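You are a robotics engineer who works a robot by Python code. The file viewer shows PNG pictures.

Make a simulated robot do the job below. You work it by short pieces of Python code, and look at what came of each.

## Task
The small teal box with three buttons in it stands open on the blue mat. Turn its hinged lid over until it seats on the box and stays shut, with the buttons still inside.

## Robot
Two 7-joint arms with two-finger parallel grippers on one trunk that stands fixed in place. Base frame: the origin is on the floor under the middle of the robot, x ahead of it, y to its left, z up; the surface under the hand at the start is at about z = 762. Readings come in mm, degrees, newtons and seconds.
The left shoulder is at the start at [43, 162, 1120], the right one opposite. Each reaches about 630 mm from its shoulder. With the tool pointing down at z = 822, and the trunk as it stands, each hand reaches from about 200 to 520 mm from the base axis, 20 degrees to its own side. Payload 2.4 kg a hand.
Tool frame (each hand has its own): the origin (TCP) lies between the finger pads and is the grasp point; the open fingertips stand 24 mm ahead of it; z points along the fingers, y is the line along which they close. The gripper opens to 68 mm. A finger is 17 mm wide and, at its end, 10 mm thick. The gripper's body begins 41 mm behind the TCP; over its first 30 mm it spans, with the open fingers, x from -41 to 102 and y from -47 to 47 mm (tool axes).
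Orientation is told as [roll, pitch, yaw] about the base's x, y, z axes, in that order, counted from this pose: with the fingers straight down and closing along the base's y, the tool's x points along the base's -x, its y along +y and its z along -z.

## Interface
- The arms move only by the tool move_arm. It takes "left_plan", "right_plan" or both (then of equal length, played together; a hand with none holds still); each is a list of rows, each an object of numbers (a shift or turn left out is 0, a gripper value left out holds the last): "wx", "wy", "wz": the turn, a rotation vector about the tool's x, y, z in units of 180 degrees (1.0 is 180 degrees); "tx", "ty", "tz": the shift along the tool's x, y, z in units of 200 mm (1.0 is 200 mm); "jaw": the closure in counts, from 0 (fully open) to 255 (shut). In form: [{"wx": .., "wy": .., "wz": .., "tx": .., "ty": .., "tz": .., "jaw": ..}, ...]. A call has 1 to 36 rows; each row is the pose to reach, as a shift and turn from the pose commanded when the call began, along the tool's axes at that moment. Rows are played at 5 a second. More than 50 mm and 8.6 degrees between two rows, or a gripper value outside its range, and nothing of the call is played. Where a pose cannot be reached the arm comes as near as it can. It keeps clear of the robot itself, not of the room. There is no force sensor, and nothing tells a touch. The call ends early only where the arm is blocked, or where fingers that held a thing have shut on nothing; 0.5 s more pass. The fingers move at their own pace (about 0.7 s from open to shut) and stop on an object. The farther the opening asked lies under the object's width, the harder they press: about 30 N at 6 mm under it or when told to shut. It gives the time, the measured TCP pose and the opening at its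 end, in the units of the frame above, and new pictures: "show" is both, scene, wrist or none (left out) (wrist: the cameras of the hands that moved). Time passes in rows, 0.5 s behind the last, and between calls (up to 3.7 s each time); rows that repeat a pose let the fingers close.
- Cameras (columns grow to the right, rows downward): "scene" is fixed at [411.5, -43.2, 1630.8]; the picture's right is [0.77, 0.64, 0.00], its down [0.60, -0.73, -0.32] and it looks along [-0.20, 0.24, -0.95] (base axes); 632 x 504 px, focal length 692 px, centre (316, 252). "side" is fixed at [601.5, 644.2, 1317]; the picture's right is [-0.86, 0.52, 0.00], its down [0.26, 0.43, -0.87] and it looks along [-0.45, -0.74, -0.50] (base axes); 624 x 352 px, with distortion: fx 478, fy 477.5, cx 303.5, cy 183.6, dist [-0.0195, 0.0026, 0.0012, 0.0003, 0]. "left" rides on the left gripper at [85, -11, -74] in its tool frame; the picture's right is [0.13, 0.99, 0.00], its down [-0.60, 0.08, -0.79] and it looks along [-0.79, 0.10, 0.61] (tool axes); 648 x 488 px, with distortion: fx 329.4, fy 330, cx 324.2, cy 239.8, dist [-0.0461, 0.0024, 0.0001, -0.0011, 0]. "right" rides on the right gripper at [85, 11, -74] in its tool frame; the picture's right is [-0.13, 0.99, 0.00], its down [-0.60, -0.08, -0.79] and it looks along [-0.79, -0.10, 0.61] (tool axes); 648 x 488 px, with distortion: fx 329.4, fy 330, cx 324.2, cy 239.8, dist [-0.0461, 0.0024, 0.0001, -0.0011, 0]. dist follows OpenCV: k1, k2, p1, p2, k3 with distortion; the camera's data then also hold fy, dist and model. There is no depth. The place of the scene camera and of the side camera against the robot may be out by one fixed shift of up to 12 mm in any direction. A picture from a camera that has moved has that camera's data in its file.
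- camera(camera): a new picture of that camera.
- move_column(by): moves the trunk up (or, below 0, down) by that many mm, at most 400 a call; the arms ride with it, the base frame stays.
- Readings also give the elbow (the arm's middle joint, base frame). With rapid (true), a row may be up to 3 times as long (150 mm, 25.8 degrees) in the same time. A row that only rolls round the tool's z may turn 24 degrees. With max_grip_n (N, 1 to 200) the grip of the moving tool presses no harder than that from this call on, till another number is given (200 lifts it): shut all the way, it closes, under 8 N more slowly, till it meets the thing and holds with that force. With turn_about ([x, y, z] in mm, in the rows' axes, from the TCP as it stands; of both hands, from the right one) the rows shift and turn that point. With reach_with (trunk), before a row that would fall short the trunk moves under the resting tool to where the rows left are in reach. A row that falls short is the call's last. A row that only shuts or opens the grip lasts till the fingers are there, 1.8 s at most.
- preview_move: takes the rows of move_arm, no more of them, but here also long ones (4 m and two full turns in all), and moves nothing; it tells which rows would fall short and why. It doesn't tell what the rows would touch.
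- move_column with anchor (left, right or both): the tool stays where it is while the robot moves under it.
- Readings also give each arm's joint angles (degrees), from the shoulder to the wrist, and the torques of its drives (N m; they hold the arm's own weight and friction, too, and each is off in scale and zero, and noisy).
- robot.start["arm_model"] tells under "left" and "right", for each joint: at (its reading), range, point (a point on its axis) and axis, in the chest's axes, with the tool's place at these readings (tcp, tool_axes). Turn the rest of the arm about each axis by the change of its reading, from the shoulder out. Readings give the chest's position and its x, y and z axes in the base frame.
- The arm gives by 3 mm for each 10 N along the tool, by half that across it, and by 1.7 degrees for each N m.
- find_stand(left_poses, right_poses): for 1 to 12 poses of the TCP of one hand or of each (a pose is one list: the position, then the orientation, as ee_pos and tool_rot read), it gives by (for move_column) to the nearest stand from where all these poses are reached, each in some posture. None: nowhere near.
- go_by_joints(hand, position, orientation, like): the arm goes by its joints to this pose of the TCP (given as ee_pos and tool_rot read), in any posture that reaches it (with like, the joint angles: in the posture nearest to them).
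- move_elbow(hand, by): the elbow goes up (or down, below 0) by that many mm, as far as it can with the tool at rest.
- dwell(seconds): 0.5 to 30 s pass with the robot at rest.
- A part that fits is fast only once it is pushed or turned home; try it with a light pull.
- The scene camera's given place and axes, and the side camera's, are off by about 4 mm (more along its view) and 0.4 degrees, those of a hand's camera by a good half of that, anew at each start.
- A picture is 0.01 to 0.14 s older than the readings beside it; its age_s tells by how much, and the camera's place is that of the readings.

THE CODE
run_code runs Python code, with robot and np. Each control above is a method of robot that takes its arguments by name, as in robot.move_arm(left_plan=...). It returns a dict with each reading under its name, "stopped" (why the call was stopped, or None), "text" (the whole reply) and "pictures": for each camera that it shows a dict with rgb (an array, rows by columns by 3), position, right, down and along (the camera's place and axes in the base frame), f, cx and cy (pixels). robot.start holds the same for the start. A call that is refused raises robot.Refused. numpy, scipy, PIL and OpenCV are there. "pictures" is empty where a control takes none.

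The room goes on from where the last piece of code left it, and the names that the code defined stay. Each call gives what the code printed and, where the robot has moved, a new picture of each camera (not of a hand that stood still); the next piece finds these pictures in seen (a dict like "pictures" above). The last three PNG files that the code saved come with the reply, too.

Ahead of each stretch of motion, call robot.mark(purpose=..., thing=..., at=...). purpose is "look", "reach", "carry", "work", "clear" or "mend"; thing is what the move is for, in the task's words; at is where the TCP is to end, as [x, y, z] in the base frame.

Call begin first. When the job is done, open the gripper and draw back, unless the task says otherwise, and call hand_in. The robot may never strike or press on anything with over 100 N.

Request:
begin()

```text
The code runs in /workdir/runs/start0.
time_s: 0.0
left_ee_pos: [235.5, 291.3, 1116.3]
left_tool_rot: [-0.1, 0.0, 0.1]
left_opening: 68.0
left_joint angles: [25.0, 121.4, 3.0, 118.8, 127.8, -95.2, 26.0]
left_joint torques: [2.61, 5.39, 3.03, -2.12, 0.02, -0.06, -0.02]
left_elbow: [27.1, 367.4, 1247.2]
right_ee_pos: [377.7, 10.8, 1020.1]
right_tool_rot: [-0.1, 0.1, 0.0]
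right_opening: 68.3
right_joint angles: [112.5, 12.8, -97.4, 83.9, -73.2, 88.2, -110.2]
right_joint torques: [8.1, 0.05, 3.73, -0.7, -0.1, -0.11, 0.06]
right_elbow: [271.5, -191.4, 1188.7]
trunk travel left (down, up): [-334.0, 515.0]
chest position: [27.9, 2.2, 1121.1]
chest axes: [[0.9951, -0.0002, -0.0987], [0.0, 1.0, -0.0018], [0.0987, 0.0018, 0.9951]]
at 0 s; pictures: scene, right, left, side
```

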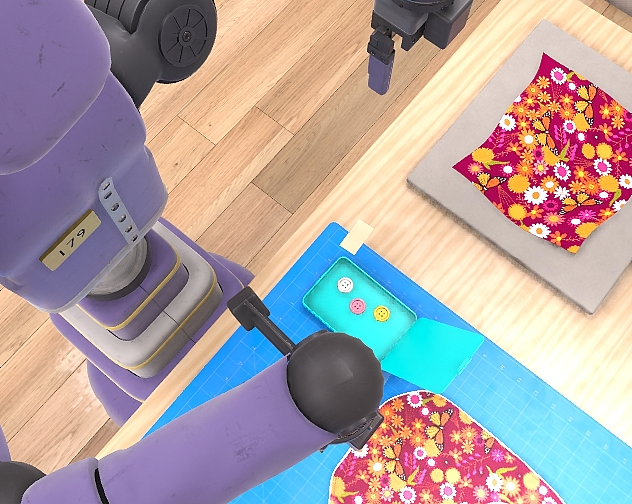

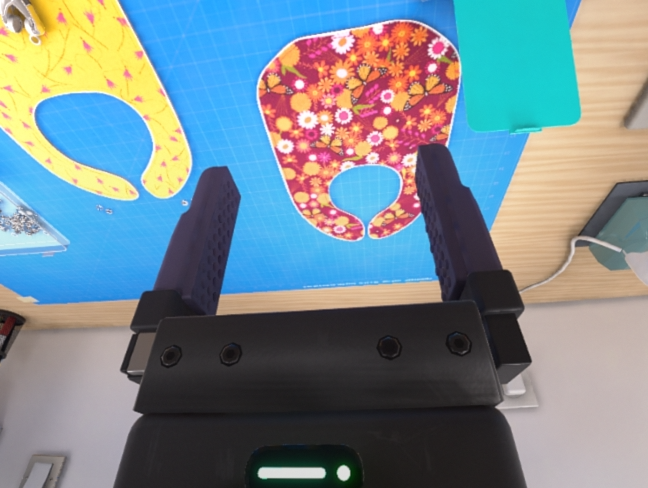

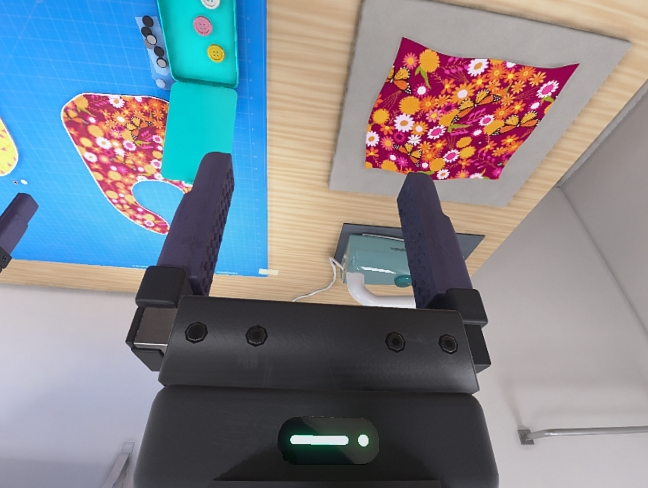

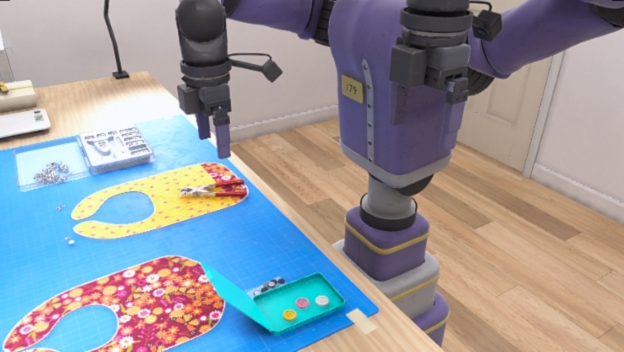

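```python
from PIL import Image
import json
P=robot.start['pictures']
for k,v in P.items():
    print(k,{a:b for a,b in v.items() if a!='rgb'})
print(robot.start['arm_model'])
def crop(p,box,s,name):
    im=Image.fromarray(p['rgb']).crop(box)
    im=im.resize((im.width*s,im.height*s),Image.BICUBIC); im.save(name)
crop(P['scene'],(290,235,500,415),5,'a.png')
crop(P['side'],(185,245,365,345),6,'b.png')
crop(P['left'],(120,0,280,200),5,'c.png')
```

```text
scene {'position': array([ 411.5,  -43.2, 1630.8]), 'right': array([0.7719, 0.6357, 0.    ]), 'down': array([ 0.6029, -0.7321, -0.3171]), 'along': array([-0.2016,  0.2448, -0.9484]), 'f': 692.4, 'cx': 316.0, 'cy': 252.0, 'age_s': 0.062}
right {'position': array([ 294.1,   22.3, 1095.3]), 'right': array([ 0.131 ,  0.9914, -0.0012]), 'down': array([ 0.6047, -0.079 ,  0.7925]), 'along': array([ 0.7856, -0.1046, -0.6098]), 'f': 329.4, 'cx': 324.2, 'cy': 239.8, 'fy': 330.0, 'dist': array([-0.0461,  0.0024,  0.0001, -0.0011,  0.    ]), 'model': 'radial', 'age_s': 0.03}
left {'position': array([ 152.1,  279.9, 1191.8]), 'right': array([-1.295e-01,  9.916e-01, -8.000e-04]), 'down': array([0.6038, 0.0795, 0.7932]), 'along': array([ 0.7866,  0.1023, -0.609 ]), 'f': 329.4, 'cx': 324.2, 'cy': 239.8, 'fy': 330.0, 'dist': array([-0.0461,  0.0024,  0.0001, -0.0011,  0.    ]), 'model': 'radial', 'age_s': 0.035}
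side {'position': array([ 601.5,  644.2, 1317. ]), 'right': array([-0.8552,  0.5183,  0.    ]), 'down': array([ 0.2595,  0.4282, -0.8656]), 'along': array([-0.4486, -0.7403, -0.5007]), 'f': 478.0, 'cx': 303.5, 'cy': 183.6, 'fy': 477.5, 'dist': array([-0.0195,  0.0026,  0.0012,  0.0003,  0.    ]), 'model': 'radial', 'age_s': 0.046}
{'left': {'at': [25.03, 121.36, 3.02, 118.79, 127.78, -95.24, 25.99], 'range': [[-66.0, 170.0], [-23.0, 147.0], [-147.0, 147.0], [2.0, 144.0], [-164.0, 164.0], [-115.0, 115.0], [-172.0, 172.0]], 'point': [[15.3, 99.1, 0.2], [15.3, 160.2, 0.3], [-0.7, 221.4, 34.2], [-14.8, 363.5, 125.5], [53.6, 352.0, 155.0], [186.0, 286.6, 182.3], [191.6, 286.7, 127.6]], 'axis': [[0.0002, -1.0, -0.0018], [0.9043, -0.0006, 0.4269], [0.2223, -0.853, -0.4722], [0.4116, 0.5212, -0.7477], [-0.8817, 0.4355, -0.1818], [-0.4346, -0.8994, -0.0468], [-0.1025, -0.0022, 0.9947]], 'slides': [False, False, False, False, False, False, False], 'tcp': [203.0, 287.0, 17.2], 'tool_axes': [[-0.9947, -0.0012, -0.1025], [-0.0015, 1.0, 0.002], [0.1025, 0.0022, -0.9947]]}, 'right': {'at': [112.47, 12.79, -97.44, 83.87, -73.25, 88.25, -110.23], 'range': [[-66.0, 170.0], [-23.0, 147.0], [-147.0, 147.0], [2.0, 144.0], [-164.0, 164.0], [-115.0, 115.0], [-172.0, 172.0]], 'point': [[15.3, -103.1, -0.2], [15.3, -164.3, -0.3], [79.9, -180.2, 26.7], [237.1, -192.0, 88.8], [284.4, -134.2, 99.2], [336.4, 6.6, 100.3], [342.0, 6.8, 45.6]], 'axis': [[0.0002, -1.0, -0.0018], [0.3861, 0.0017, -0.9224], [0.8996, -0.2218, 0.3762], [-0.3565, 0.1245, 0.926], [0.3468, 0.9379, 0.0074], [-0.9335, 0.346, -0.0946], [0.1018, 0.0027, -0.9948]], 'slides': [False, False, False, False, False, False, False], 'tcp': [353.3, 7.1, -64.8], 'tool_axes': [[-0.9948, 0.0001, -0.1018], [-0.0002, 1.0, 0.0027], [0.1018, 0.0027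, -0.9948]]}}
at 0 s; pictures: a.png, b.png, c.png
```

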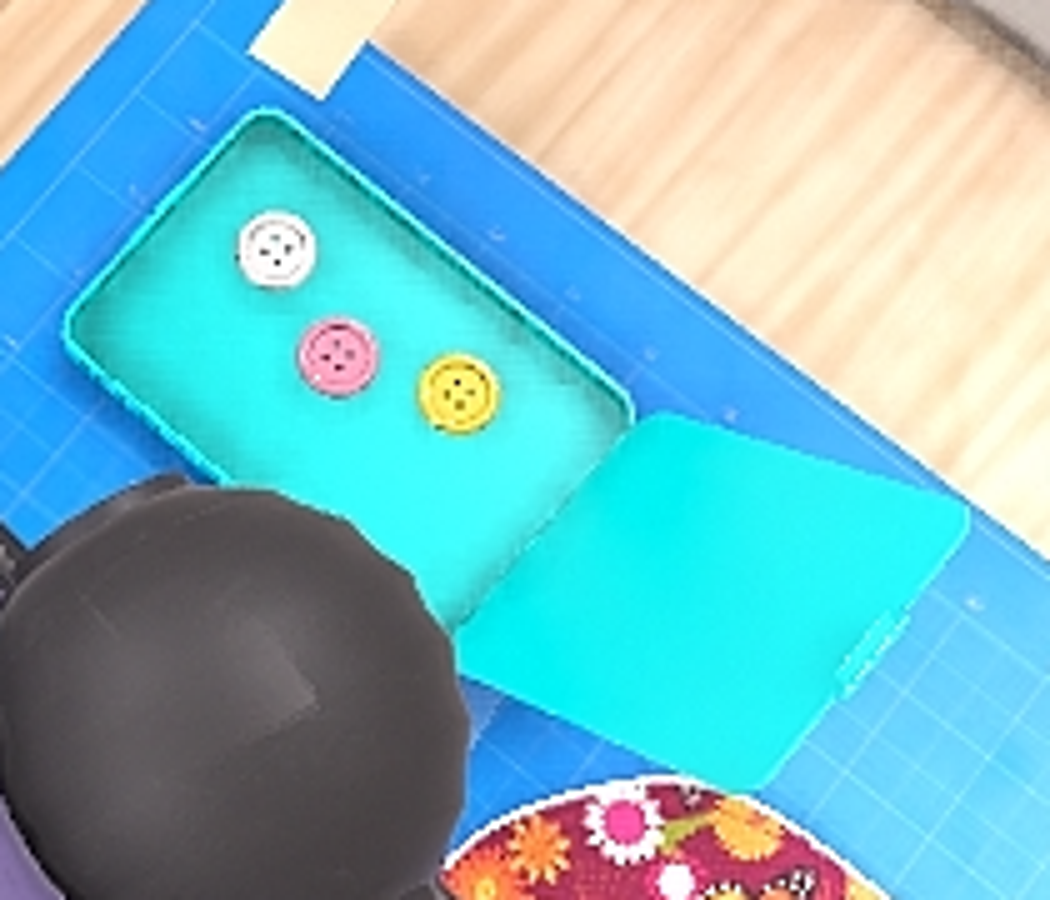

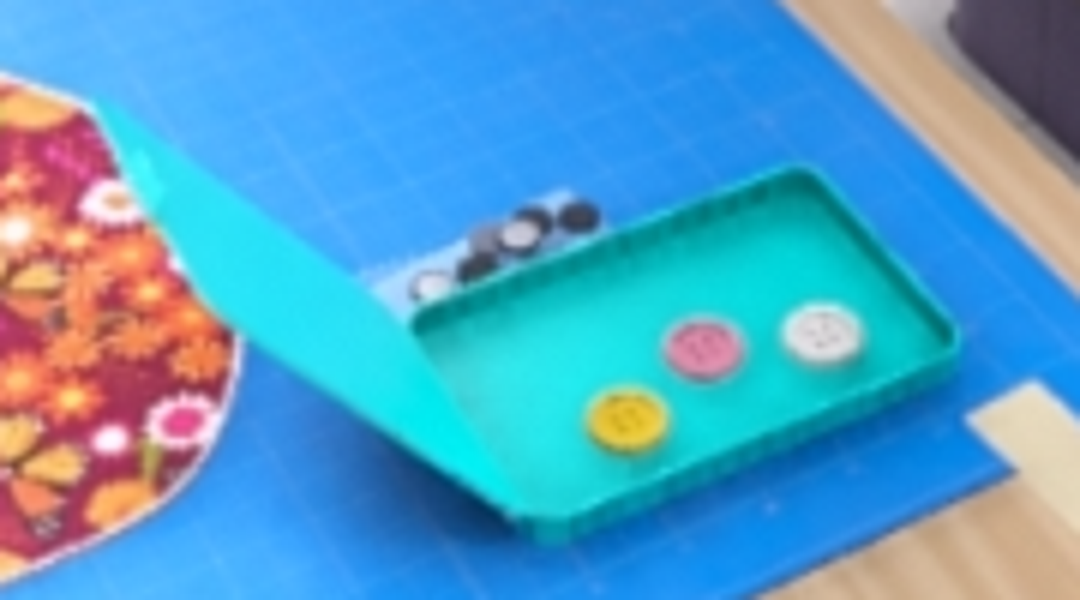

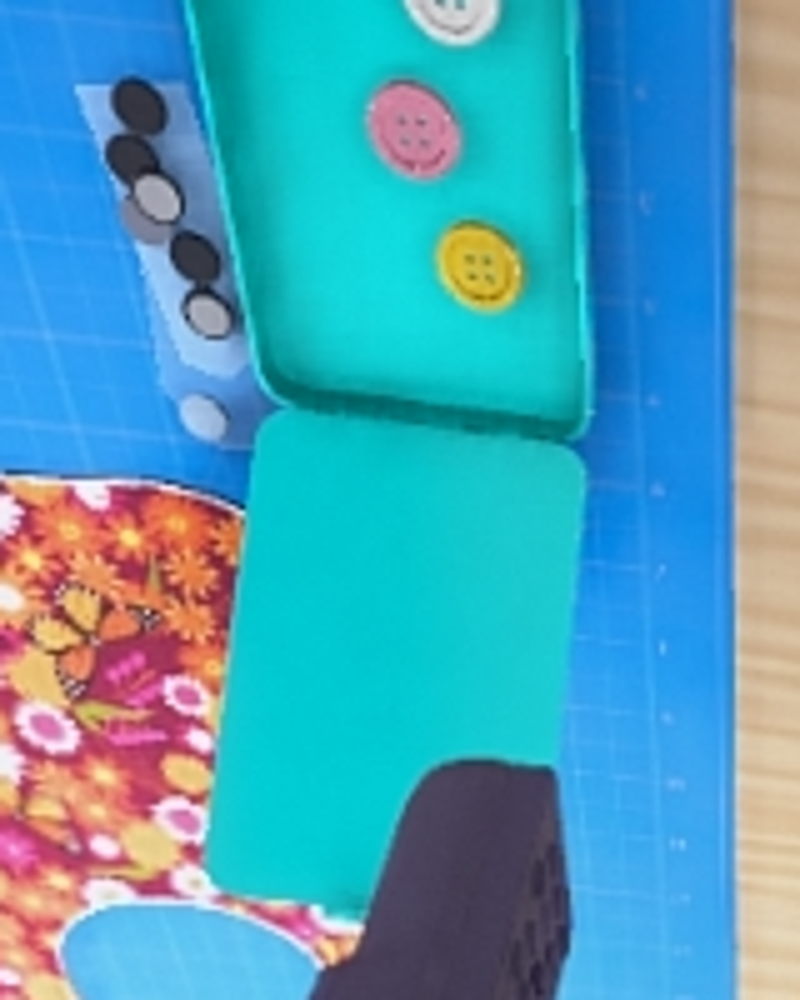

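```python
import cv2
from scipy.optimize import least_squares
from scipy.spatial.transform import Rotation as Rot
def Kd(p):
    K=np.array([[p['f'],0,p['cx']],[0,p.get('fy',p['f']),p['cy']],[0,0,1.]])
    return K,np.array(p.get('dist',np.zeros(5)),float)
def ray(p,uv):
    K,d=Kd(p)
    x,y=cv2.undistortPoints(np.array([[uv]],float),K,d)[0,0]
    r=x*p['right']+y*p['down']+p['along']
    return np.array(p['position'],float),r/np.linalg.norm(r)
def proj(p,X):
    X=np.atleast_2d(np.array(X,float))-p['position']
    C=np.stack([X@p['right'],X@p['down'],X@p['along']],1)
    K,d=Kd(p)
    return cv2.projectPoints(C,np.zeros(3),np.zeros(3),K,d)[0][:,0]
def tri(obs):
    A=np.zeros((3,3));b=np.zeros(3);R=[]
    for p,uv in obs:
        o,r=ray(p,uv);M=np.eye(3)-np.outer(r,r);A+=M;b+=M@o;R.append((o,M))
    X=np.linalg.solve(A,b)
    return X.round(1),[round(float(np.linalg.norm(M@(X-o))),1) for o,M in R]
def onz(p,uv,z):
    o,r=ray(p,uv);return (o+r*(z-o[2])/r[2]).round(1)
sc=lambda x,y:(P['scene'],(290+x/5,235+y/5))
sd=lambda x,y:(P['side'],(185+x/6,245+y/6))
lf=lambda x,y:(P['left'],(120+x/5,y/5))
print('white',tri([sc(276,250),sd(823,333)]))
print('pink',tri([sc(338,356),sd(705,347),lf(414,130)]),tri([sc(338,356),sd(705,347)]))
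print('yellow',tri([sc(458,394),sd(628,419),lf(480,266)]),tri([sc(458,394),sd(628,419)]))
print('near left rim',tri([sc(266,108),sd(958,335)]))
print('near right rim',tri([sc(64,335),sd(800,165)]))
print('far left rim',tri([sc(634,412),sd(540,522),lf(587,436)]))
print('lid tip left',tri([sc(968,512),sd(218,312),(P['right'],(579,122))]))
print('lid tip right',tri([sc(757,792),sd(92,98),lf(212,888),(P['right'],(470,129))]))
crop(P['right'],(430,0,610,160),5,'a.png')
```

```text
white (array([282.8, 170.1, 768.4]), [3.3, 3.3])
pink (array([313.1, 158.5, 769. ]), [3.3, 3.5, 0.7]) (array([312.6, 158.1, 768.4]), [3.4, 3.4])
yellow (array([343. , 170.1, 768.4]), [3.0, 3.2, 0.6]) (array([342.6, 169.7, 768. ]), [3.1, 3.1])
near left rim (array([257.9, 196.4, 776.7]), [3.5, 3.5])
near right rim (array([256.1, 116.5, 775.6]), [3.5, 3.5])
far left rim (array([381. , 193.8, 773.9]), [3.0, 2.9, 1.3])
lid tip left (array([454.4, 193.2, 879.3]), [3.0, 1.4, 1.7])
lid tip right (array([453.2, 113. , 880. ]), [3.7, 2.5, 0.9, 2.5])
at 0 s; pictures: a.png
```

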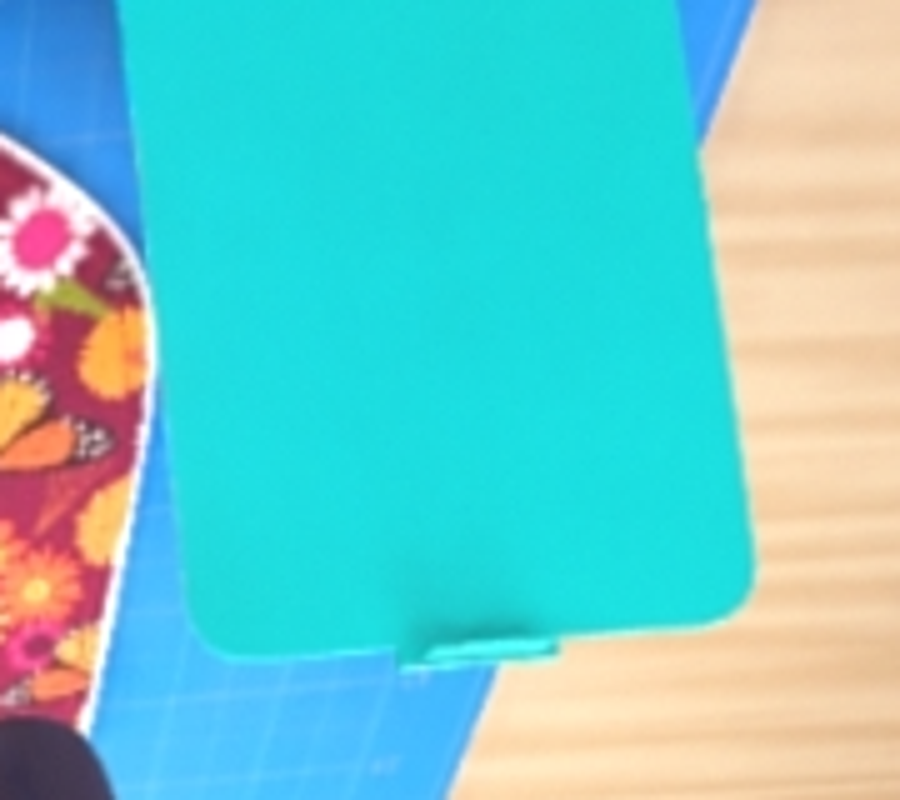

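```python
# outline points of the lid (crop px) per camera, and rim points
rt=lambda x,y:(P['right'],(430+x/5,y/5))
obs=[]
def add(cam,f,kind,pts):
    for q in pts: obs.append((cam,kind,np.array(f(*q)[1])-0.5*(cam!='scene')))
add('right',rt,'lidR',[(119,10),(153,320),(186,580)])
add('right',rt,'lidL',[(677,10),(716,280),(754,550)])
add('right',rt,'lidT',[(260,659),(380,649),(580,635),(690,626)])
add('left',lf,'lidR',[(254,445),(232,650),(208,860)])
add('left',lf,'lidL',[(585,480),(572,620),(558,750)])
add('left',lf,'lidT',[(240,896),(310,904)])
add('left',lf,'rimR',[(184,20),(220,205),(252,370)])
add('left',lf,'rimL',[(582,20),(588,220),(594,400)])
add('scene',sc,'lidL',[(690,415),(820,453),(945,492)])
add('scene',sc,'lidT',[(958,548),(925,590),(810,735),(780,770)])
add('scene',sc,'lidR',[(480,682),(600,730),(720,782)])
add('scene',sc,'rimL',[(300,121),(450,246),(615,386)])
add('scene',sc,'rimN',[(235,122),(155,212),(75,305)])
add('scene',sc,'rimR',[(80,364),(210,474)])
add('side',sd,'lidR',[(120,110),(230,185),(350,272)])
add('side',sd,'lidL',[(250,345),(370,425),(490,505)])
add('side',sd,'lidT',[(105,135),(195,285)])
add('side',sd,'rimR',[(440,298),(610,230),(770,168)])
add('side',sd,'rimN',[(830,180),(945,312)])
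pts=[('white',[('scene',sc(276,250)),('side',sd(823,333))]),
('pink',[('scene',sc(338,356)),('side',sd(705,347)),('left',lf(414,130))]),
('yellow',[('scene',sc(458,394)),('side',sd(628,419)),('left',lf(480,266))])]
cams=['scene','side','left','right']
def lines(m):
    hx,hy,hz,yaw,L,W,a=m
    H=np.array([hx,hy,hz]);c,s=np.cos(np.radians(yaw)),np.sin(np.radians(yaw))
    u=np.array([-c,-s,0]);v=np.array([-s,c,0]);z=np.array([0,0,1.])
    d=u*np.cos(np.radians(a))+z*np.sin(np.radians(a))
    return dict(lidR=(H-v*W/2,d),lidL=(H+v*W/2,d),lidT=(H+d*L,v),rimR=(H-v*W/2,u),rimL=(H+v*W/2,u),rimN=(H+u*L,v))
def camfix(x,i):
    return x[7+6*i:10+6*i],Rot.from_rotvec(np.radians(x[10+6*i:13+6*i]))
def res(x):
    Ls=lines(x[:7]);r=[]
    for cam,kind,uv in obs:
        t,R=camfix(x,cams.index(cam));o,d=ray(P[cam],uv);o=o+t;d=R.apply(d)
        a,b=Ls[kind];n=np.cross(d,b);r.append((a-o)@n/np.linalg.norm(n)/0.6)
    for j,(nm,ob) in enumerate(pts):
        X=x[31+3*j:34+3*j]
        for cam,(p,uv) in ob:
            t,R=camfix(x,cams.index(cam));o,d=ray(p,np.array(uv)-0.5*(cam!='scene'));o=o+t;d=R.apply(d)
            r+=list(np.cross(X-o,d)/0.6)
    for i in range(4):
        r+=list(x[7+6*i:10+6*i]/(6 if i<2 else 1.5))+list(x[10+6*i:13+6*i]/(0.3 if i<2 else 0.2))
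    return np.array(r)
x0=np.r_[382,154,776,-1,128,84,125,np.zeros(24),283,170,768,313,158,768,343,170,768]
S=least_squares(res,x0);print(S.x[:7].round(1),np.sqrt(np.diag(np.linalg.inv(S.jac.T@S.jac)))[:7].round(1));print(S.x[7:31].reshape(4,6).round(1),S.x[31:].round(1));print(S.fun[:len(obs)].round(1))
crop(P['side'],(165,40,295,170),7,'a.png')
crop(P['scene'],(350,0,490,110),7,'b.png')
```

```text
[381.3 155.5 776.3  -1.5 128.   85.1 125.2] [1.8 1.4 2.9 0.2 0.9 0.6 0.3]
[[-4.1 -6.  -3.3  0.6  0.1 -0.5]
 [-5.6 -5.6 -1.7  0.5  0.1  0.7]
 [-0.8  0.4  0.6  0.1 -0.   0. ]
 [ 1.4  0.3 -0.3  0.1 -0.1 -0.2]] [283.  172.  770.3 312.5 160.1 769.7 342.2 171.6 769. ]
[-0.8 -0.9  0.6  0.3  0.2  0.7 -0.1  0.1 -0.1  0.2 -0.3  1.3  2.  -2.5
 -1.3 -1.2  0.2 -0.   0.6  0.5  0.6 -1.7 -1.1 -0.6  0.6  0.8 -0.  -0.8
 -0.8 -0.3  0.4 -0.7  1.5  2.2 -1.3  0.5  3.2  0.2  0.2 -0.6  0.4  1.
 -1.6 -2.8 -2.5  1.4  1.6  1.9 -1.2  0.3 -1.9  0.1  1.3 -0.2 -0.6]
at 0 s; pictures: a.png, b.png
```

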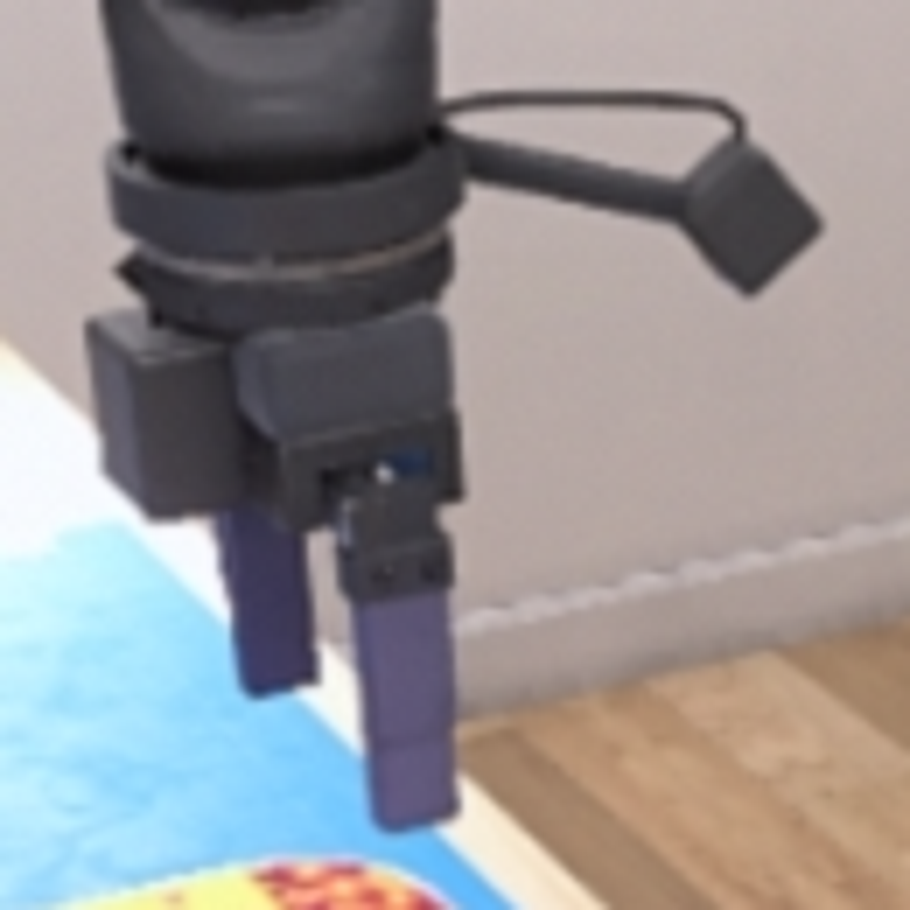

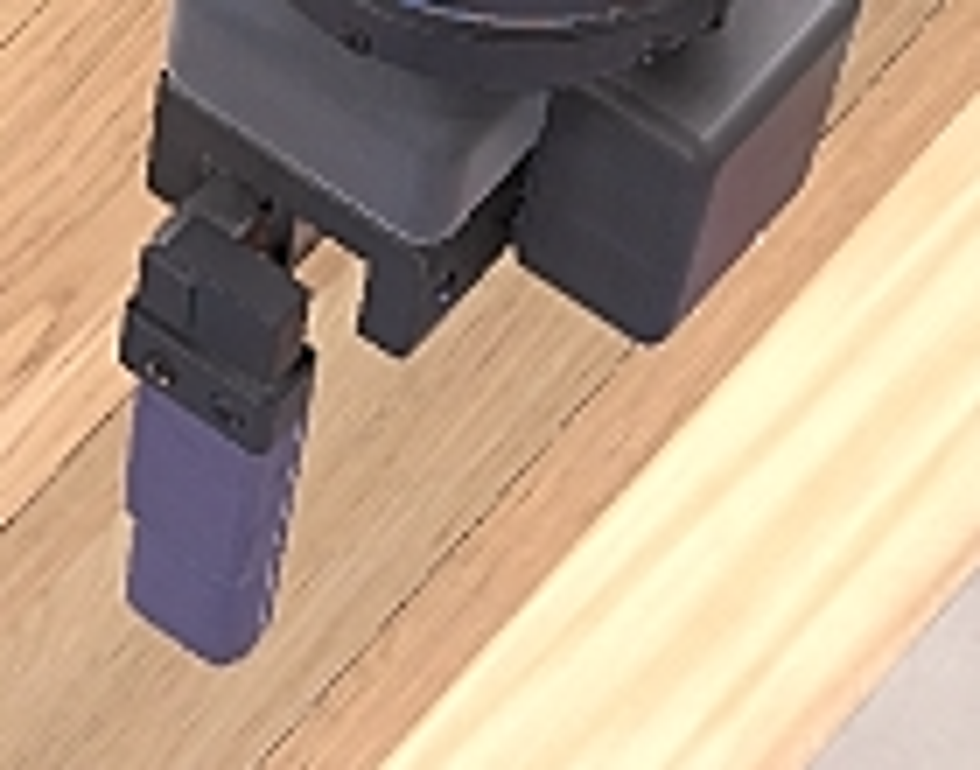

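```python
R0=np.diag([-1.,1,-1])
def Rtool(rpy): return Rot.from_euler('xyz',rpy,degrees=True).as_matrix()@R0
cmd=dict(p=np.array(robot.start['left_ee_pos'],float),R=Rtool(robot.start['left_tool_rot']))
def rows(wps):
    out=[]
    for p,rpy,jaw in wps:
        t=cmd['R'].T@(np.array(p)-cmd['p'])/200
        w=Rot.from_matrix(cmd['R'].T@Rtool(rpy)).as_rotvec()/np.pi
        out.append(dict(tx=float(t[0]),ty=float(t[1]),tz=float(t[2]),wx=float(w[0]),wy=float(w[1]),wz=float(w[2]),jaw=int(jaw)))
    return out
def go(wps,**k):
    r=robot.move_arm(left_plan=rows(wps),**k)
    cmd['p']=np.array(wps[-1][0],float);cmd['R']=Rtool(wps[-1][1])
    print(r['text']);return r
H=np.array([381.3,155.5,776.3]);yaw=-1.5
u=np.array([-np.cos(np.radians(yaw)),-np.sin(np.radians(yaw)),0]);Z=np.array([0,0,1.])
pre=H-u*97+Z*(858+24-H[2])
def bez(ps,t):
    ps=[np.array(p,float) for p in ps]
    while len(ps)>1: ps=[a*(1-t)+b*t for a,b in zip(ps,ps[1:])]
    return ps[0]
n=14
app=[]
for i in range(1,n+1):
    s=i/n;t=0.5*s+0.5*(3*s*s-2*s**3)
    app.append((bez([cmd['p'],[350,235,1060],[pre[0]+3,pre[1],1010],pre],t),[0,0,yaw*t],min(255,255*i/6)))
for a in app: print(a[0].round(0))
def arc(phi,r): # leading lower edge of the fingertips at polar (r,phi) about the hinge
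    return H+u*(r*np.cos(np.radians(phi))-8.5)+Z*(r*np.sin(np.radians(phi))+24)
sw=[(arc(ph,r),[0,0,yaw],255) for ph,r in [(130,113),(120,114),(110,116),(100,117),(90,118),(75,118),(60,117),(45,117),(30,116),(15,116),(0,116)]]
print(robot.preview_move(left_plan=rows(app+sw))['text'])
```

```text
[ 250.  284. 1109.]
[ 270.  274. 1100.]
[ 293.  262. 1088.]
[ 319.  247. 1075.]
[ 347.  232. 1061.]
[ 375.  216. 1044.]
[ 401.  201. 1026.]
[ 424.  187. 1006.]
[444. 175. 985.]
[459. 166. 962.]
[469. 159. 940.]
[475. 155. 918.]
[478. 153. 898.]
[478. 153. 882.]
left hand would fall short: row 10, 11, 12, 13, 14, 15, 16, 17, 25 (row 10: joint 1, 2 at its end (1 is at the shoulder); short by 23.0 mm and 0.0 degrees; another posture of the arm reaches the last pose; with reach_with the robot looks for a place from which the rows are in reach)
at 0 s; pictures: scene, side
```

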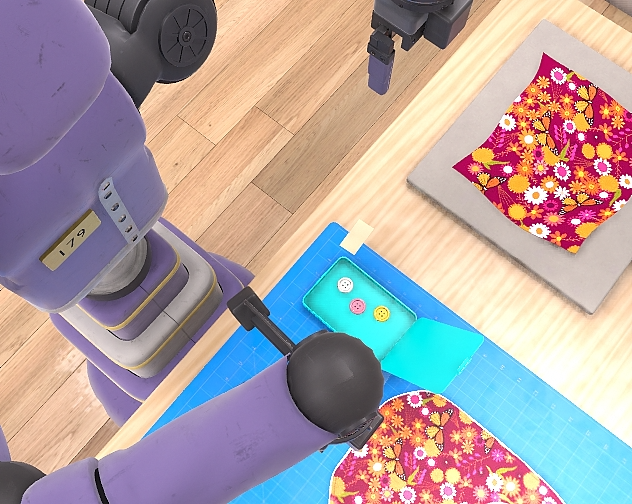

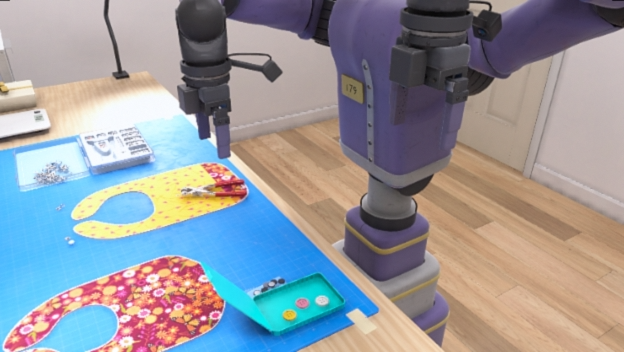

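```python
AM=robot.start['arm_model']
Cp=np.array(robot.start['chest position']);Ca=np.array(robot.start['chest axes']).T
def fk(h,q,Cp=Cp,Ca=Ca):
    m=AM[h];R=np.eye(3);t=np.zeros(3);J=[]
    for i in range(7):
        a=np.array(m['axis'][i]);p=np.array(m['point'][i]);J.append(Cp+Ca@(R@p+t))
        Ri=Rot.from_rotvec(a*np.radians(q[i]-m['at'][i])).as_matrix()
        t=t+R@(p-Ri@p);R=R@Ri
    return Cp+Ca@(R@np.array(m['tcp'])+t),Ca@R@np.array(m['tool_axes']).T,J
for h in ['left','right']:
    p,R,J=fk(h,AM[h]['at']);print(p.round(1),R.round(2).tolist(),np.round(J))
def ik(h,p,R,q0,w=0.02):
    rg=np.array(AM[h]['range'])
    def f(q):
        a,b,_=fk(h,q);return np.r_[a-p,np.degrees(Rot.from_matrix(b.T@R).as_rotvec())*4,w*(q-q0)]
    s=least_squares(f,np.clip(q0,rg[:,0]+1.1,rg[:,1]-1.1),bounds=(rg[:,0]+1,rg[:,1]-1));return s.x,np.linalg.norm(s.fun[:6])
q=np.array(AM['left']['at'])
for p,rpy,_ in app+sw:
    q,e=ik('left',p,Rtool(rpy),q);print(p.round(0),q.round(0),round(e,1),fk('left',q)[2][3].round(0))
cl=dict(cmd)
cmd.update(p=np.array(robot.start['right_ee_pos'],float),R=Rtool(robot.start['right_tool_rot']))
appR=[(bez([cmd['p'],[430,90,1015],[pre[0]+3,pre[1],990],pre],i/8),[0,0,yaw*i/8],255) for i in range(1,9)]
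print(robot.preview_move(right_plan=rows(appR+sw))['text'])
cmd.update(cl)
print(robot.find_stand(left_poses=[list(map(float,p))+r for p,r,_ in [app[-1]]+sw])['text'])
print(robot.find_stand(right_poses=[list(map(float,p))+r for p,r,_ in [app[-1]]+sw])['text'])
```

```text
[ 231.6  289.2 1117.7] [[-1.0, -0.0, 0.0], [-0.0, 1.0, 0.0], [-0.0, 0.0, -1.0]] [[  43.  101. 1120.]
 [  43.  162. 1120.]
 [  31.  224. 1155.]
 [  26.  366. 1247.]
 [  97.  354. 1269.]
 [ 231.  289. 1284.]
 [ 231.  289. 1229.]]
[ 373.1    9.1 1021.7] [[-1.0, 0.0, 0.0], [0.0, 1.0, 0.0], [-0.0, 0.0, -1.0]] [[  43. -101. 1120.]
 [  43. -162. 1120.]
 [ 110. -178. 1140.]
 [ 273. -190. 1186.]
 [ 321. -132. 1192.]
 [ 373.    9. 1188.]
 [ 373.    9. 1133.]]
[ 250.  284. 1109.] [ 17. 123.   7. 117. 127. -91.  26.] 0.0 [  43.  361. 1255.]
[ 270.  274. 1100.] [  8. 126.  11. 115. 128. -86.  26.] 0.0 [  62.  354. 1264.]
[ 293.  262. 1088.] [ -1. 130.  15. 112. 129. -81.  26.] 0.0 [  87.  343. 1273.]
[ 319.  247. 1075.] [-11. 134.  19. 108. 130. -76.  27.] 0.0 [ 116.  328. 1278.]
[ 347.  232. 1061.] [-20. 139.  23. 102. 131. -72.  26.] 0.0 [ 146.  312. 1278.]
[ 375.  216. 1044.] [-29. 144.  26.  96. 133. -69.  26.] 0.0 [ 176.  294. 1272.]
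[ 401.  201. 1026.] [-39. 146.  34.  88. 130. -70.  27.] 0.0 [ 203.  284. 1252.]
[ 424.  187. 1006.] [-51. 146.  47.  80. 122. -74.  30.] 0.0 [ 228.  280. 1219.]
[444. 175. 985.] [-65. 146.  63.  73. 110. -80.  33.] 1.4 [ 246.  277. 1179.]
[459. 166. 962.] [-65. 146.  59.  75. 111. -73.  33.] 18.7 [ 246.  278. 1177.]
[469. 159. 940.] [-65. 146.  54.  78. 112. -66.  34.] 33.0 [ 246.  278. 1176.]
[475. 155. 918.] [-65. 146.  51.  80. 112. -61.  34.] 44.5 [ 246.  279. 1174.]
[478. 153. 898.] [-65. 146.  47.  81. 112. -56.  35.] 53.3 [ 246.  280. 1173.]
[478. 153. 882.] [-65. 146.  44.  83. 112. -52.  35.] 59.7 [ 246.  281. 1172.]
[462. 153. 887.] [-65. 146.  45.  84. 112. -54.  37.] 47.1 [ 246.  281. 1172.]
[447. 154. 899.] [-65. 146.  47.  85. 111. -57.  38.] 32.2 [ 246.  280. 1173.]
[429. 154. 909.] [-65. 146.  49.  86. 110. -61.  40.] 17.2 [ 246.  280. 1174.]
[410. 155. 916.] [-65. 146.  50.  89. 109. -63.  43.] 2.9 [ 246.  279. 1174.]
[390. 155. 918.] [-63. 144.  49.  95. 107. -62.  47.] 0.0 [ 239.  288. 1180.]
[359. 156. 914.] [-60. 140.  47. 106. 103. -60.  54.] 0.0 [ 228.  302. 1185.]
[331. 157. 902.] [-59. 137.  44. 115.  97. -58.  61.] 0.0 [ 221.  311. 1183.]
[307. 157. 883.] [-61. 136.  42. 121.  90. -55.  68.] 0.0 [ 219.  317. 1176.]
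[289. 158. 858.] [-65. 136.  39. 124.  82. -52.  74.] 0.0 [ 222.  318. 1163.]
[278. 158. 830.] [-65. 142.  30. 123.  75. -42.  82.] 0.0 [ 237.  298. 1165.]
[274. 158. 800.] [-65. 146.  23. 122.  70. -33.  87.] 15.8 [ 243.  288. 1165.]
right hand would fall short: row 4, 5, 6, 7, 8, 9, 10, 11, 12, 13 (row 4: joint 2 at its end (1 is at the shoulder); short by 31.0 mm and 0.0 degrees; another posture of the arm reaches the last pose; with reach_with the robot looks for a place from which the rows are in reach)
by: -100.0
by: None
at 0 s; pictures: scene, side
```

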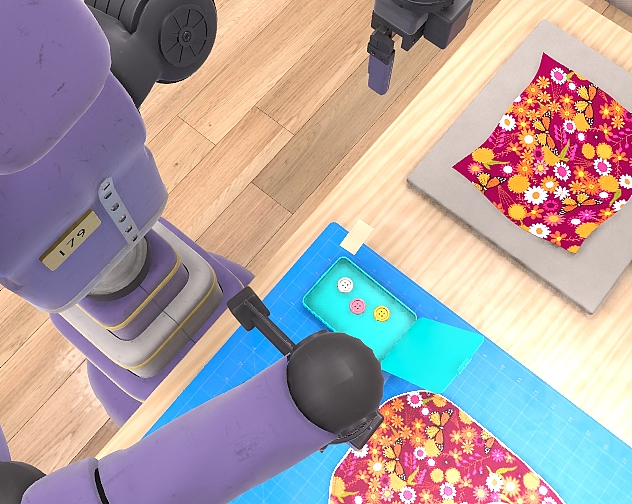

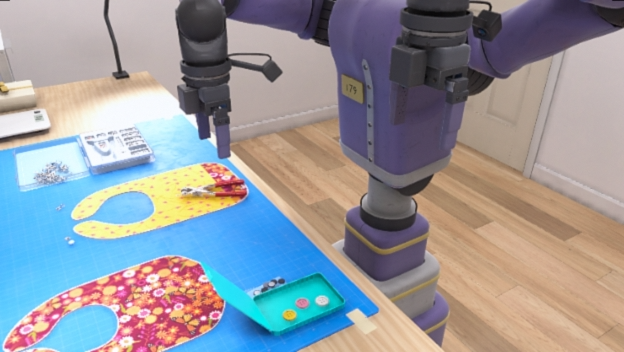

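```python
for i,(p,r,_) in enumerate([app[-1]]+sw):
    print(i,p.round(0),robot.find_stand(left_poses=[list(map(float,p))+r])['text'])
rng=np.random.default_rng(0);rg=np.array(AM['left']['range'])
sols=[]
for i in range(40):
    q,e=ik('left',pre,Rtool([0,0,yaw]),rng.uniform(rg[:,0],rg[:,1]),0.001)
    if e<1: sols.append(q)
for q in sorted(sols,key=lambda q:q[2]): print(q.round(0),fk('left',q)[2][3].round(0))
```

```text
0 [478. 153. 882.] by: -100.0
1 [462. 153. 887.] by: -100.0
2 [447. 154. 899.] by: -100.0
3 [429. 154. 909.] by: -100.0
4 [410. 155. 916.] by: 0.0
5 [390. 155. 918.] by: 0.0
6 [359. 156. 914.] by: 0.0
7 [331. 157. 902.] by: 0.0
8 [307. 157. 883.] by: 0.0
9 [289. 158. 858.] by: 0.0
10 [278. 158. 830.] by: 0.0
11 [274. 158. 800.] by: 0.0
[ 104.   14. -140.   48.  132.  -63.   18.] [ 280.  204. 1134.]
[  90.   22. -100.   48.   94.  -78.   25.] [ 273.  227. 1093.]
[  89.   22.  -98.   49.  -87.   78. -155.] [ 273.  227. 1091.]
[  88.   22.  -94.   49.  -91.   80. -155.] [ 272.  228. 1086.]
[ 83.  22. -81.  48.  78. -85.  25.] [ 270.  227. 1072.]
[  79.   21.  -72.   49. -109.   88. -156.] [ 268.  225. 1062.]
[ 71.  17. -49.  48.  50. -97.  19.] [ 264.  212. 1038.]
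[ 70.  15. -44.  48.  46. -98.  18.] [ 263.  208. 1034.]
[ 70.  15. -44.  48.  46. -98.  18.] [ 263.  208. 1034.]
[  65.    8.  -23.   48.   24. -104.   10.] [ 260.  186. 1019.]
[  63.    3.  -11.   48.   11. -105.    5.] [ 259.  171. 1014.]
[  63.    1.   -6.   48.    6. -106.    2.] [ 259.  164. 1013.]
[ 75. -22.  61.  49. 118.  92. 157.] [ 264.   94. 1051.]
[  97.  -22.  118.   49. -110.  -71.  -24.] [ 274.   94. 1113.]
[  97.  -22.  118.   49. -110.  -71.  -24.] [ 274.   94. 1113.]
[ 97. -22. 118.  49.  70.  70. 156.] [ 274.   94. 1113.]
[ 97. -22. 118.  49.  70.  70. 156.] [ 274.   94. 1113.]
[ 98. -22. 120.  49.  68.  70. 156.] [ 274.   95. 1115.]
[104. -16. 141.  49.  48.  63. 161.] [ 278.  110. 1134.]
[105. -15. 146.  49.  42.  61. 163.] [ 278.  115. 1138.]
[ 105.  -15.  146.   49. -138.  -61.  -17.] [ 278.  115. 1138.]
at 0 s; pictures: scene, side
```

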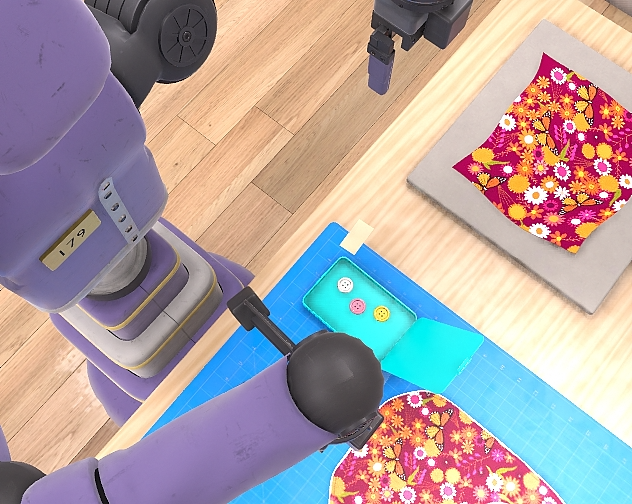

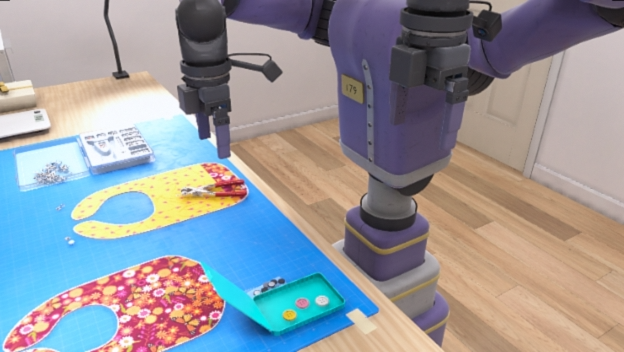

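```python
print(robot.preview_move(left_plan=rows([app[-1]]))['text'])
for tgt in [(478,153,950),(470,190,960),(440,220,980),(400,250,1000)]:
    print(tgt,robot.preview_move(left_plan=rows([(np.array(tgt),[0,0,yaw],255)]))['text'])
q0=np.array(AM['left']['at'])
for tgt in [(478,153,950),(470,190,960)]:
  for seed in ([90,22,-100,48,94,-78,25],[75,20,-60,48,60,-90,25]):
    q1,e=ik('left',np.array(tgt),Rtool([0,0,yaw]),np.array(seed,float));print(tgt,q1.round(0),e)
    for t in np.linspace(0,1,9):
        p,R,J=fk('left',q0+(q1-q0)*t);print('  ',p.round(0),R[:,2].round(2),J[3].round(0))
q=np.array([90,22,-100,48,94,-78,25.])
for p,rpy,_ in [app[-1]]+sw:
    q,e=ik('left',p,Rtool(rpy),q);print(p.round(0),q.round(0),round(e,1),fk('left',q)[2][3].round(0))
```

```text
left hand would fall short: row 1 (row 1: joint 1, 2 at its end (1 is at the shoulder); short by 67.0 mm and 0.0 degrees; another posture of the arm reaches the last pose; with reach_with the robot looks for a place from which the rows are in reach)
(478, 153, 950) left hand would fall short: row 1 (row 1: joint 1, 2 at its end (1 is at the shoulder); short by 45.0 mm and 0.0 degrees; another posture of the arm reaches the last pose; with reach_with the robot looks for a place from which the rows are in reach)
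(470, 190, 960) left hand would fall short: row 1 (row 1: joint 1, 2 at its end (1 is at the shoulder); short by 18.0 mm and 0.0 degrees; another posture of the arm reaches the last pose; with reach_with the robot looks for a place from which the rows are in reach)
(440, 220, 980) every row is in reach
(400, 250, 1000) every row is in reach
(478, 153, 950) [ 98.  24. -98.  53.  96. -86.  27.] 0.0023899832141052063
   [ 232.  289. 1118.] [ 0.  0. -1.] [  26.  366. 1247.]
   [ 255.  316. 1093.] [ 0.08 -0.21 -0.97] [  30.  390. 1197.]
   [ 284.  326. 1056.] [ 0.11 -0.38 -0.92] [  50.  401. 1150.]
   [ 318.  316. 1014.] [ 0.1  -0.5  -0.86] [  84.  399. 1111.]
   [354. 286. 976.] [ 0.04 -0.55 -0.84] [ 127.  385. 1085.]
   [388. 245. 948.] [-0.04 -0.53 -0.85] [ 174.  359. 1074.]
   [418. 204. 932.] [-0.09 -0.43 -0.9 ] [ 217.  325. 1080.]
   [446. 172. 931.] [-0.09 -0.24 -0.97] [ 251.  283. 1099.]
   [478. 153. 950.] [-0.  0. -1.] [ 272.  236. 1128.]
(478, 153, 950) [  82.   21.  -59.   53.   64. -103.   24.] 0.002212857455271434
   [ 232.  289. 1118.] [ 0.  0. -1.] [  26.  366. 1247.]
   [ 259.  323. 1101.] [ 0.11 -0.13 -0.98] [  33.  390. 1198.]
   [ 288.  345. 1071.] [ 0.17 -0.24 -0.96] [  53.  401. 1151.]
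   [ 322.  348. 1033.] [ 0.18 -0.32 -0.93] [  85.  399. 1109.]
   [359. 331. 995.] [ 0.14 -0.36 -0.92] [ 125.  385. 1078.]
   [396. 296. 964.] [ 0.08 -0.36 -0.93] [ 168.  359. 1059.]
   [430. 250. 945.] [ 0.02 -0.3  -0.95] [ 211.  322. 1054.]
   [457. 201. 940.] [-0.02 -0.18 -0.98] [ 246.  277. 1061.]
   [478. 153. 950.] [ 0.  0. -1.] [ 271.  227. 1079.]
(470, 190, 960) [100.  31. -98.  58.  96. -87.  25.] 0.004308379011527251
   [ 232.  289. 1118.] [ 0.  0. -1.] [  26.  366. 1247.]
   [ 252.  316. 1095.] [ 0.08 -0.2  -0.98] [  28.  389. 1200.]
   [ 278.  329. 1060.] [ 0.11 -0.35 -0.93] [  45.  400. 1156.]
   [ 310.  322. 1022.] [ 0.1  -0.46 -0.88] [  76.  401. 1119.]
   [344. 298. 986.] [ 0.05 -0.51 -0.86] [ 116.  390. 1094.]
   [378. 265. 959.] [-0.01 -0.5  -0.87] [ 160.  370. 1083.]
   [409. 231. 943.] [-0.07 -0.4  -0.91] [ 202.  341. 1088.]
   [438. 204. 942.] [-0.07 -0.23 -0.97] [ 237.  305. 1106.]
   [470. 190. 960.] [-0.  0. -1.] [ 261.  265. 1134.]
(470, 190, 960) [  82.   28.  -58.   58.   65. -105.   22.] 0.004009352449315504
   [ 232.  289. 1118.] [ 0.  0. -1.] [  26.  366. 1247.]
   [ 256.  323. 1103.] [ 0.1  -0.12 -0.99] [  31.  388. 1202.]
   [ 282.  345. 1076.] [ 0.16 -0.21 -0.96] [  49.  400. 1157.]
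   [ 313.  352. 1041.] [ 0.17 -0.28 -0.94] [  78.  401. 1117.]
   [ 348.  340. 1006.] [ 0.14 -0.32 -0.94] [ 114.  390. 1087.]
   [383. 313. 976.] [ 0.09 -0.33 -0.94] [ 156.  369. 1067.]
   [417. 275. 958.] [ 0.03 -0.27 -0.96] [ 197.  338. 1060.]
   [446. 232. 952.] [-0.01 -0.17 -0.99] [ 234.  299. 1065.]
   [470. 190. 960.] [-0.  0. -1.] [ 262.  255. 1081.]
[478. 153. 882.] [  90.   22. -100.   48.   94.  -78.   25.] 0.0 [ 273.  227. 1093.]
[462. 153. 887.] [  91.   27. -100.   60.   93.  -78.   31.] 0.0 [ 267.  249. 1099.]
[447. 154. 899.] [  94.   32. -101.   70.   93.  -79.   36.] 0.0 [ 260.  266. 1108.]
[429. 154. 909.] [  95.   36. -101.   79.   92.  -79.   41.] 0.0 [ 252.  282. 1115.]
[410. 155. 916.] [  97.   40. -101.   87.   92.  -80.   46.] 0.0 [ 243.  296. 1119.]
[390. 155. 918.] [  98.   44. -101.   95.   91.  -80.   50.] 0.0 [ 234.  309. 1122.]
[359. 156. 914.] [  98.   49. -102.  106.   89.  -80.   56.] 0.0 [ 221.  325. 1121.]
[331. 157. 902.] [  96.   52. -104.  115.   85.  -78.   61.] 0.0 [ 209.  336. 1116.]
[307. 157. 883.] [  94.   55. -106.  121.   80.  -76.   66.] 0.0 [ 201.  344. 1108.]
[289. 158. 858.] [  90.   56. -108.  124.   74.  -73.   69.] 0.0 [ 196.  347. 1096.]
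[278. 158. 830.] [  85.   55. -111.  123.   68.  -69.   71.] 0.0 [ 195.  345. 1083.]
[274. 158. 800.] [  81.   53. -113.  120.   63.  -66.   72.] 0.0 [ 197.  340. 1069.]
at 0 s; pictures: scene, side
```

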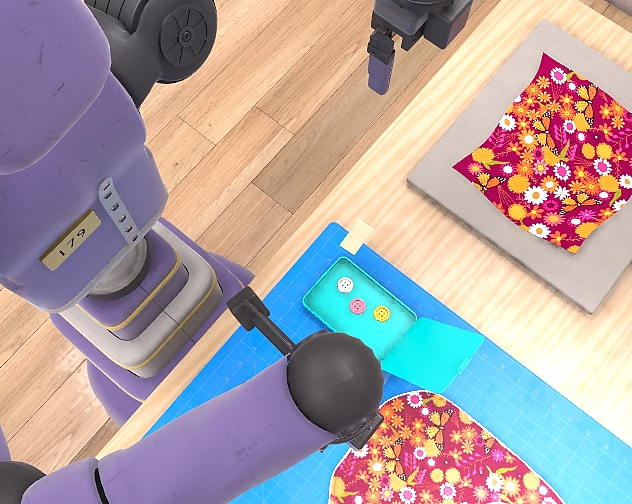

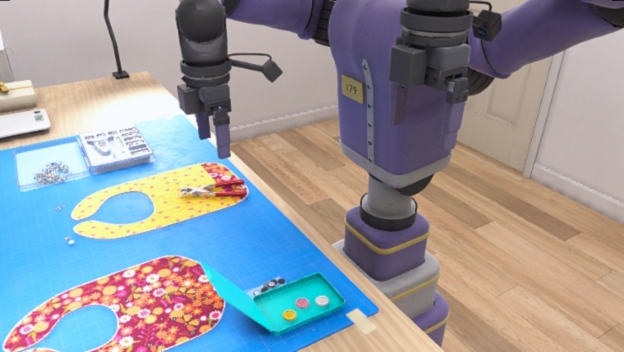

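```python
tgt=np.array([470,168,972.])
q1,e=ik('left',tgt,Rtool([0,0,yaw]),np.array([95,25,-100,50,96,-80,25.]));print(q1.round(0),e)
robot.mark(purpose='reach',thing='hinged lid of the teal box',at=[float(v) for v in pre])
r=robot.go_by_joints(hand='left',position=tgt.tolist(),orientation=[0,0,yaw],like=[float(v) for v in q1])
print(r['text'])
```

```text
[102.  28. -99.  58.  98. -88.  28.] 0.0033376993353208665
time_s: 3.5
left_ee_pos: [468.5, 167.7, 972.3]
left_tool_rot: [-0.3, -0.1, -1.3]
left_opening: 68.0
left_joint angles: [102.5, 30.6, -97.9, 62.9, 97.2, -88.5, 30.4]
left_joint torques: [10.25, 0.2, 3.43, -0.54, 0.02, -0.05, 0.01]
left_elbow: [264.6, 259.3, 1143.1]
right_ee_pos: [377.9, 11.0, 1020.1]
right_tool_rot: [-0.1, 0.1, 0.0]
right_opening: 68.3
right_joint angles: [112.8, 12.7, -97.3, 84.2, -73.1, 88.4, -109.8]
right_joint torques: [7.97, 0.1, 3.7, -0.67, -0.1, -0.11, 0.08]
right_elbow: [273.1, -188.8, 1187.2]
trunk travel left (down, up): [-334.0, 515.0]
chest position: [30.3, 1.5, 1120.4]
chest axes: [[0.9949, -0.0001, -0.1011], [0.0, 1.0, -0.001], [0.1011, 0.001, 0.9949]]
at 3 s; pictures: scene, left, side
```

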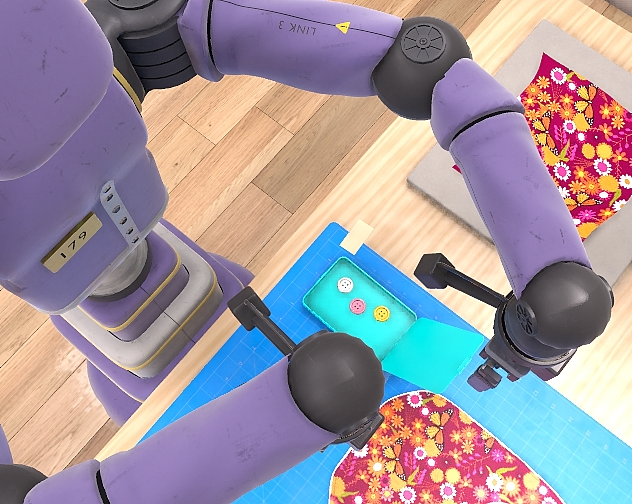

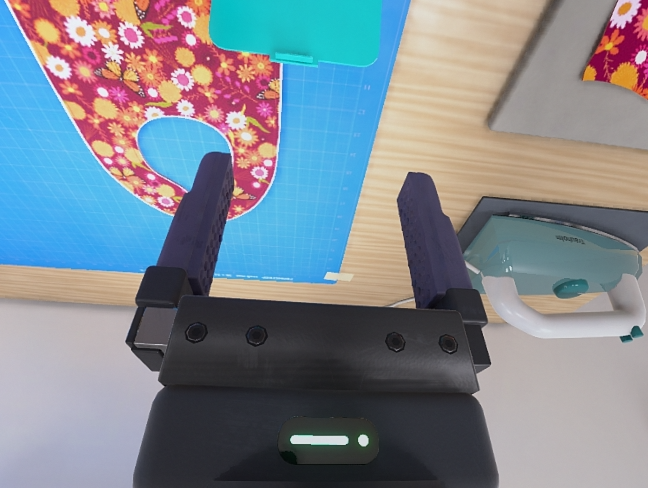

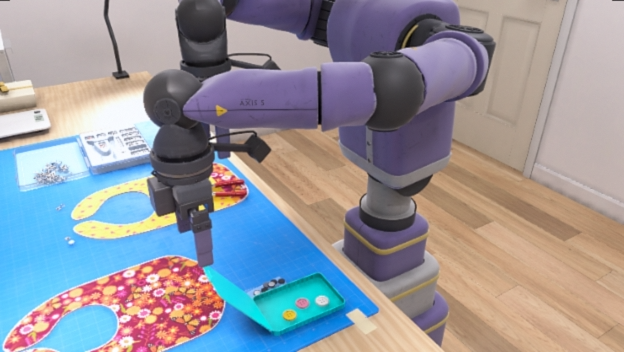

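```python
P1=dict(seen)
v=np.array([-np.sin(np.radians(yaw)),np.cos(np.radians(yaw)),0])
def overlay(p,box,s,name,a=125.2,HH=None):
    HH=H if HH is None else HH
    im=np.array(Image.fromarray(p['rgb']).crop(box).resize(((box[2]-box[0])*s,(box[3]-box[1])*s),Image.BICUBIC))
    d=u*np.cos(np.radians(a))+Z*np.sin(np.radians(a))
    X=[HH+v*sg*42.5+d*t for sg in(-1,1) for t in np.linspace(0,128,17)]+[HH+d*128+v*t for t in np.linspace(-42.5,42.5,11)]
    for q in proj(p,X): cv2.circle(im,(int((q[0]+.5-box[0])*s),int((q[1]+.5-box[1])*s)),3,(255,0,0),-1)
    Image.fromarray(im).save(name)
overlay(P1['left'],(195,0,400,100),5,'a.png')
print(tri([(P1['left'],(294,64)),(P['right'],(525.4,132))]))
cmd.update(p=tgt.copy(),R=Rtool([0,0,yaw]))
down=[(bez([tgt,[pre[0]+2,pre[1],945],pre],i/5),[0,0,yaw],255) for i in range(1,6)]
print(robot.preview_move(left_plan=rows(down+sw))['text'])
```

```text
(array([456. , 151.4, 886.4]), [2.9, 2.9])
every row is in reach
at 3 s; pictures: scene, side, a.png
```

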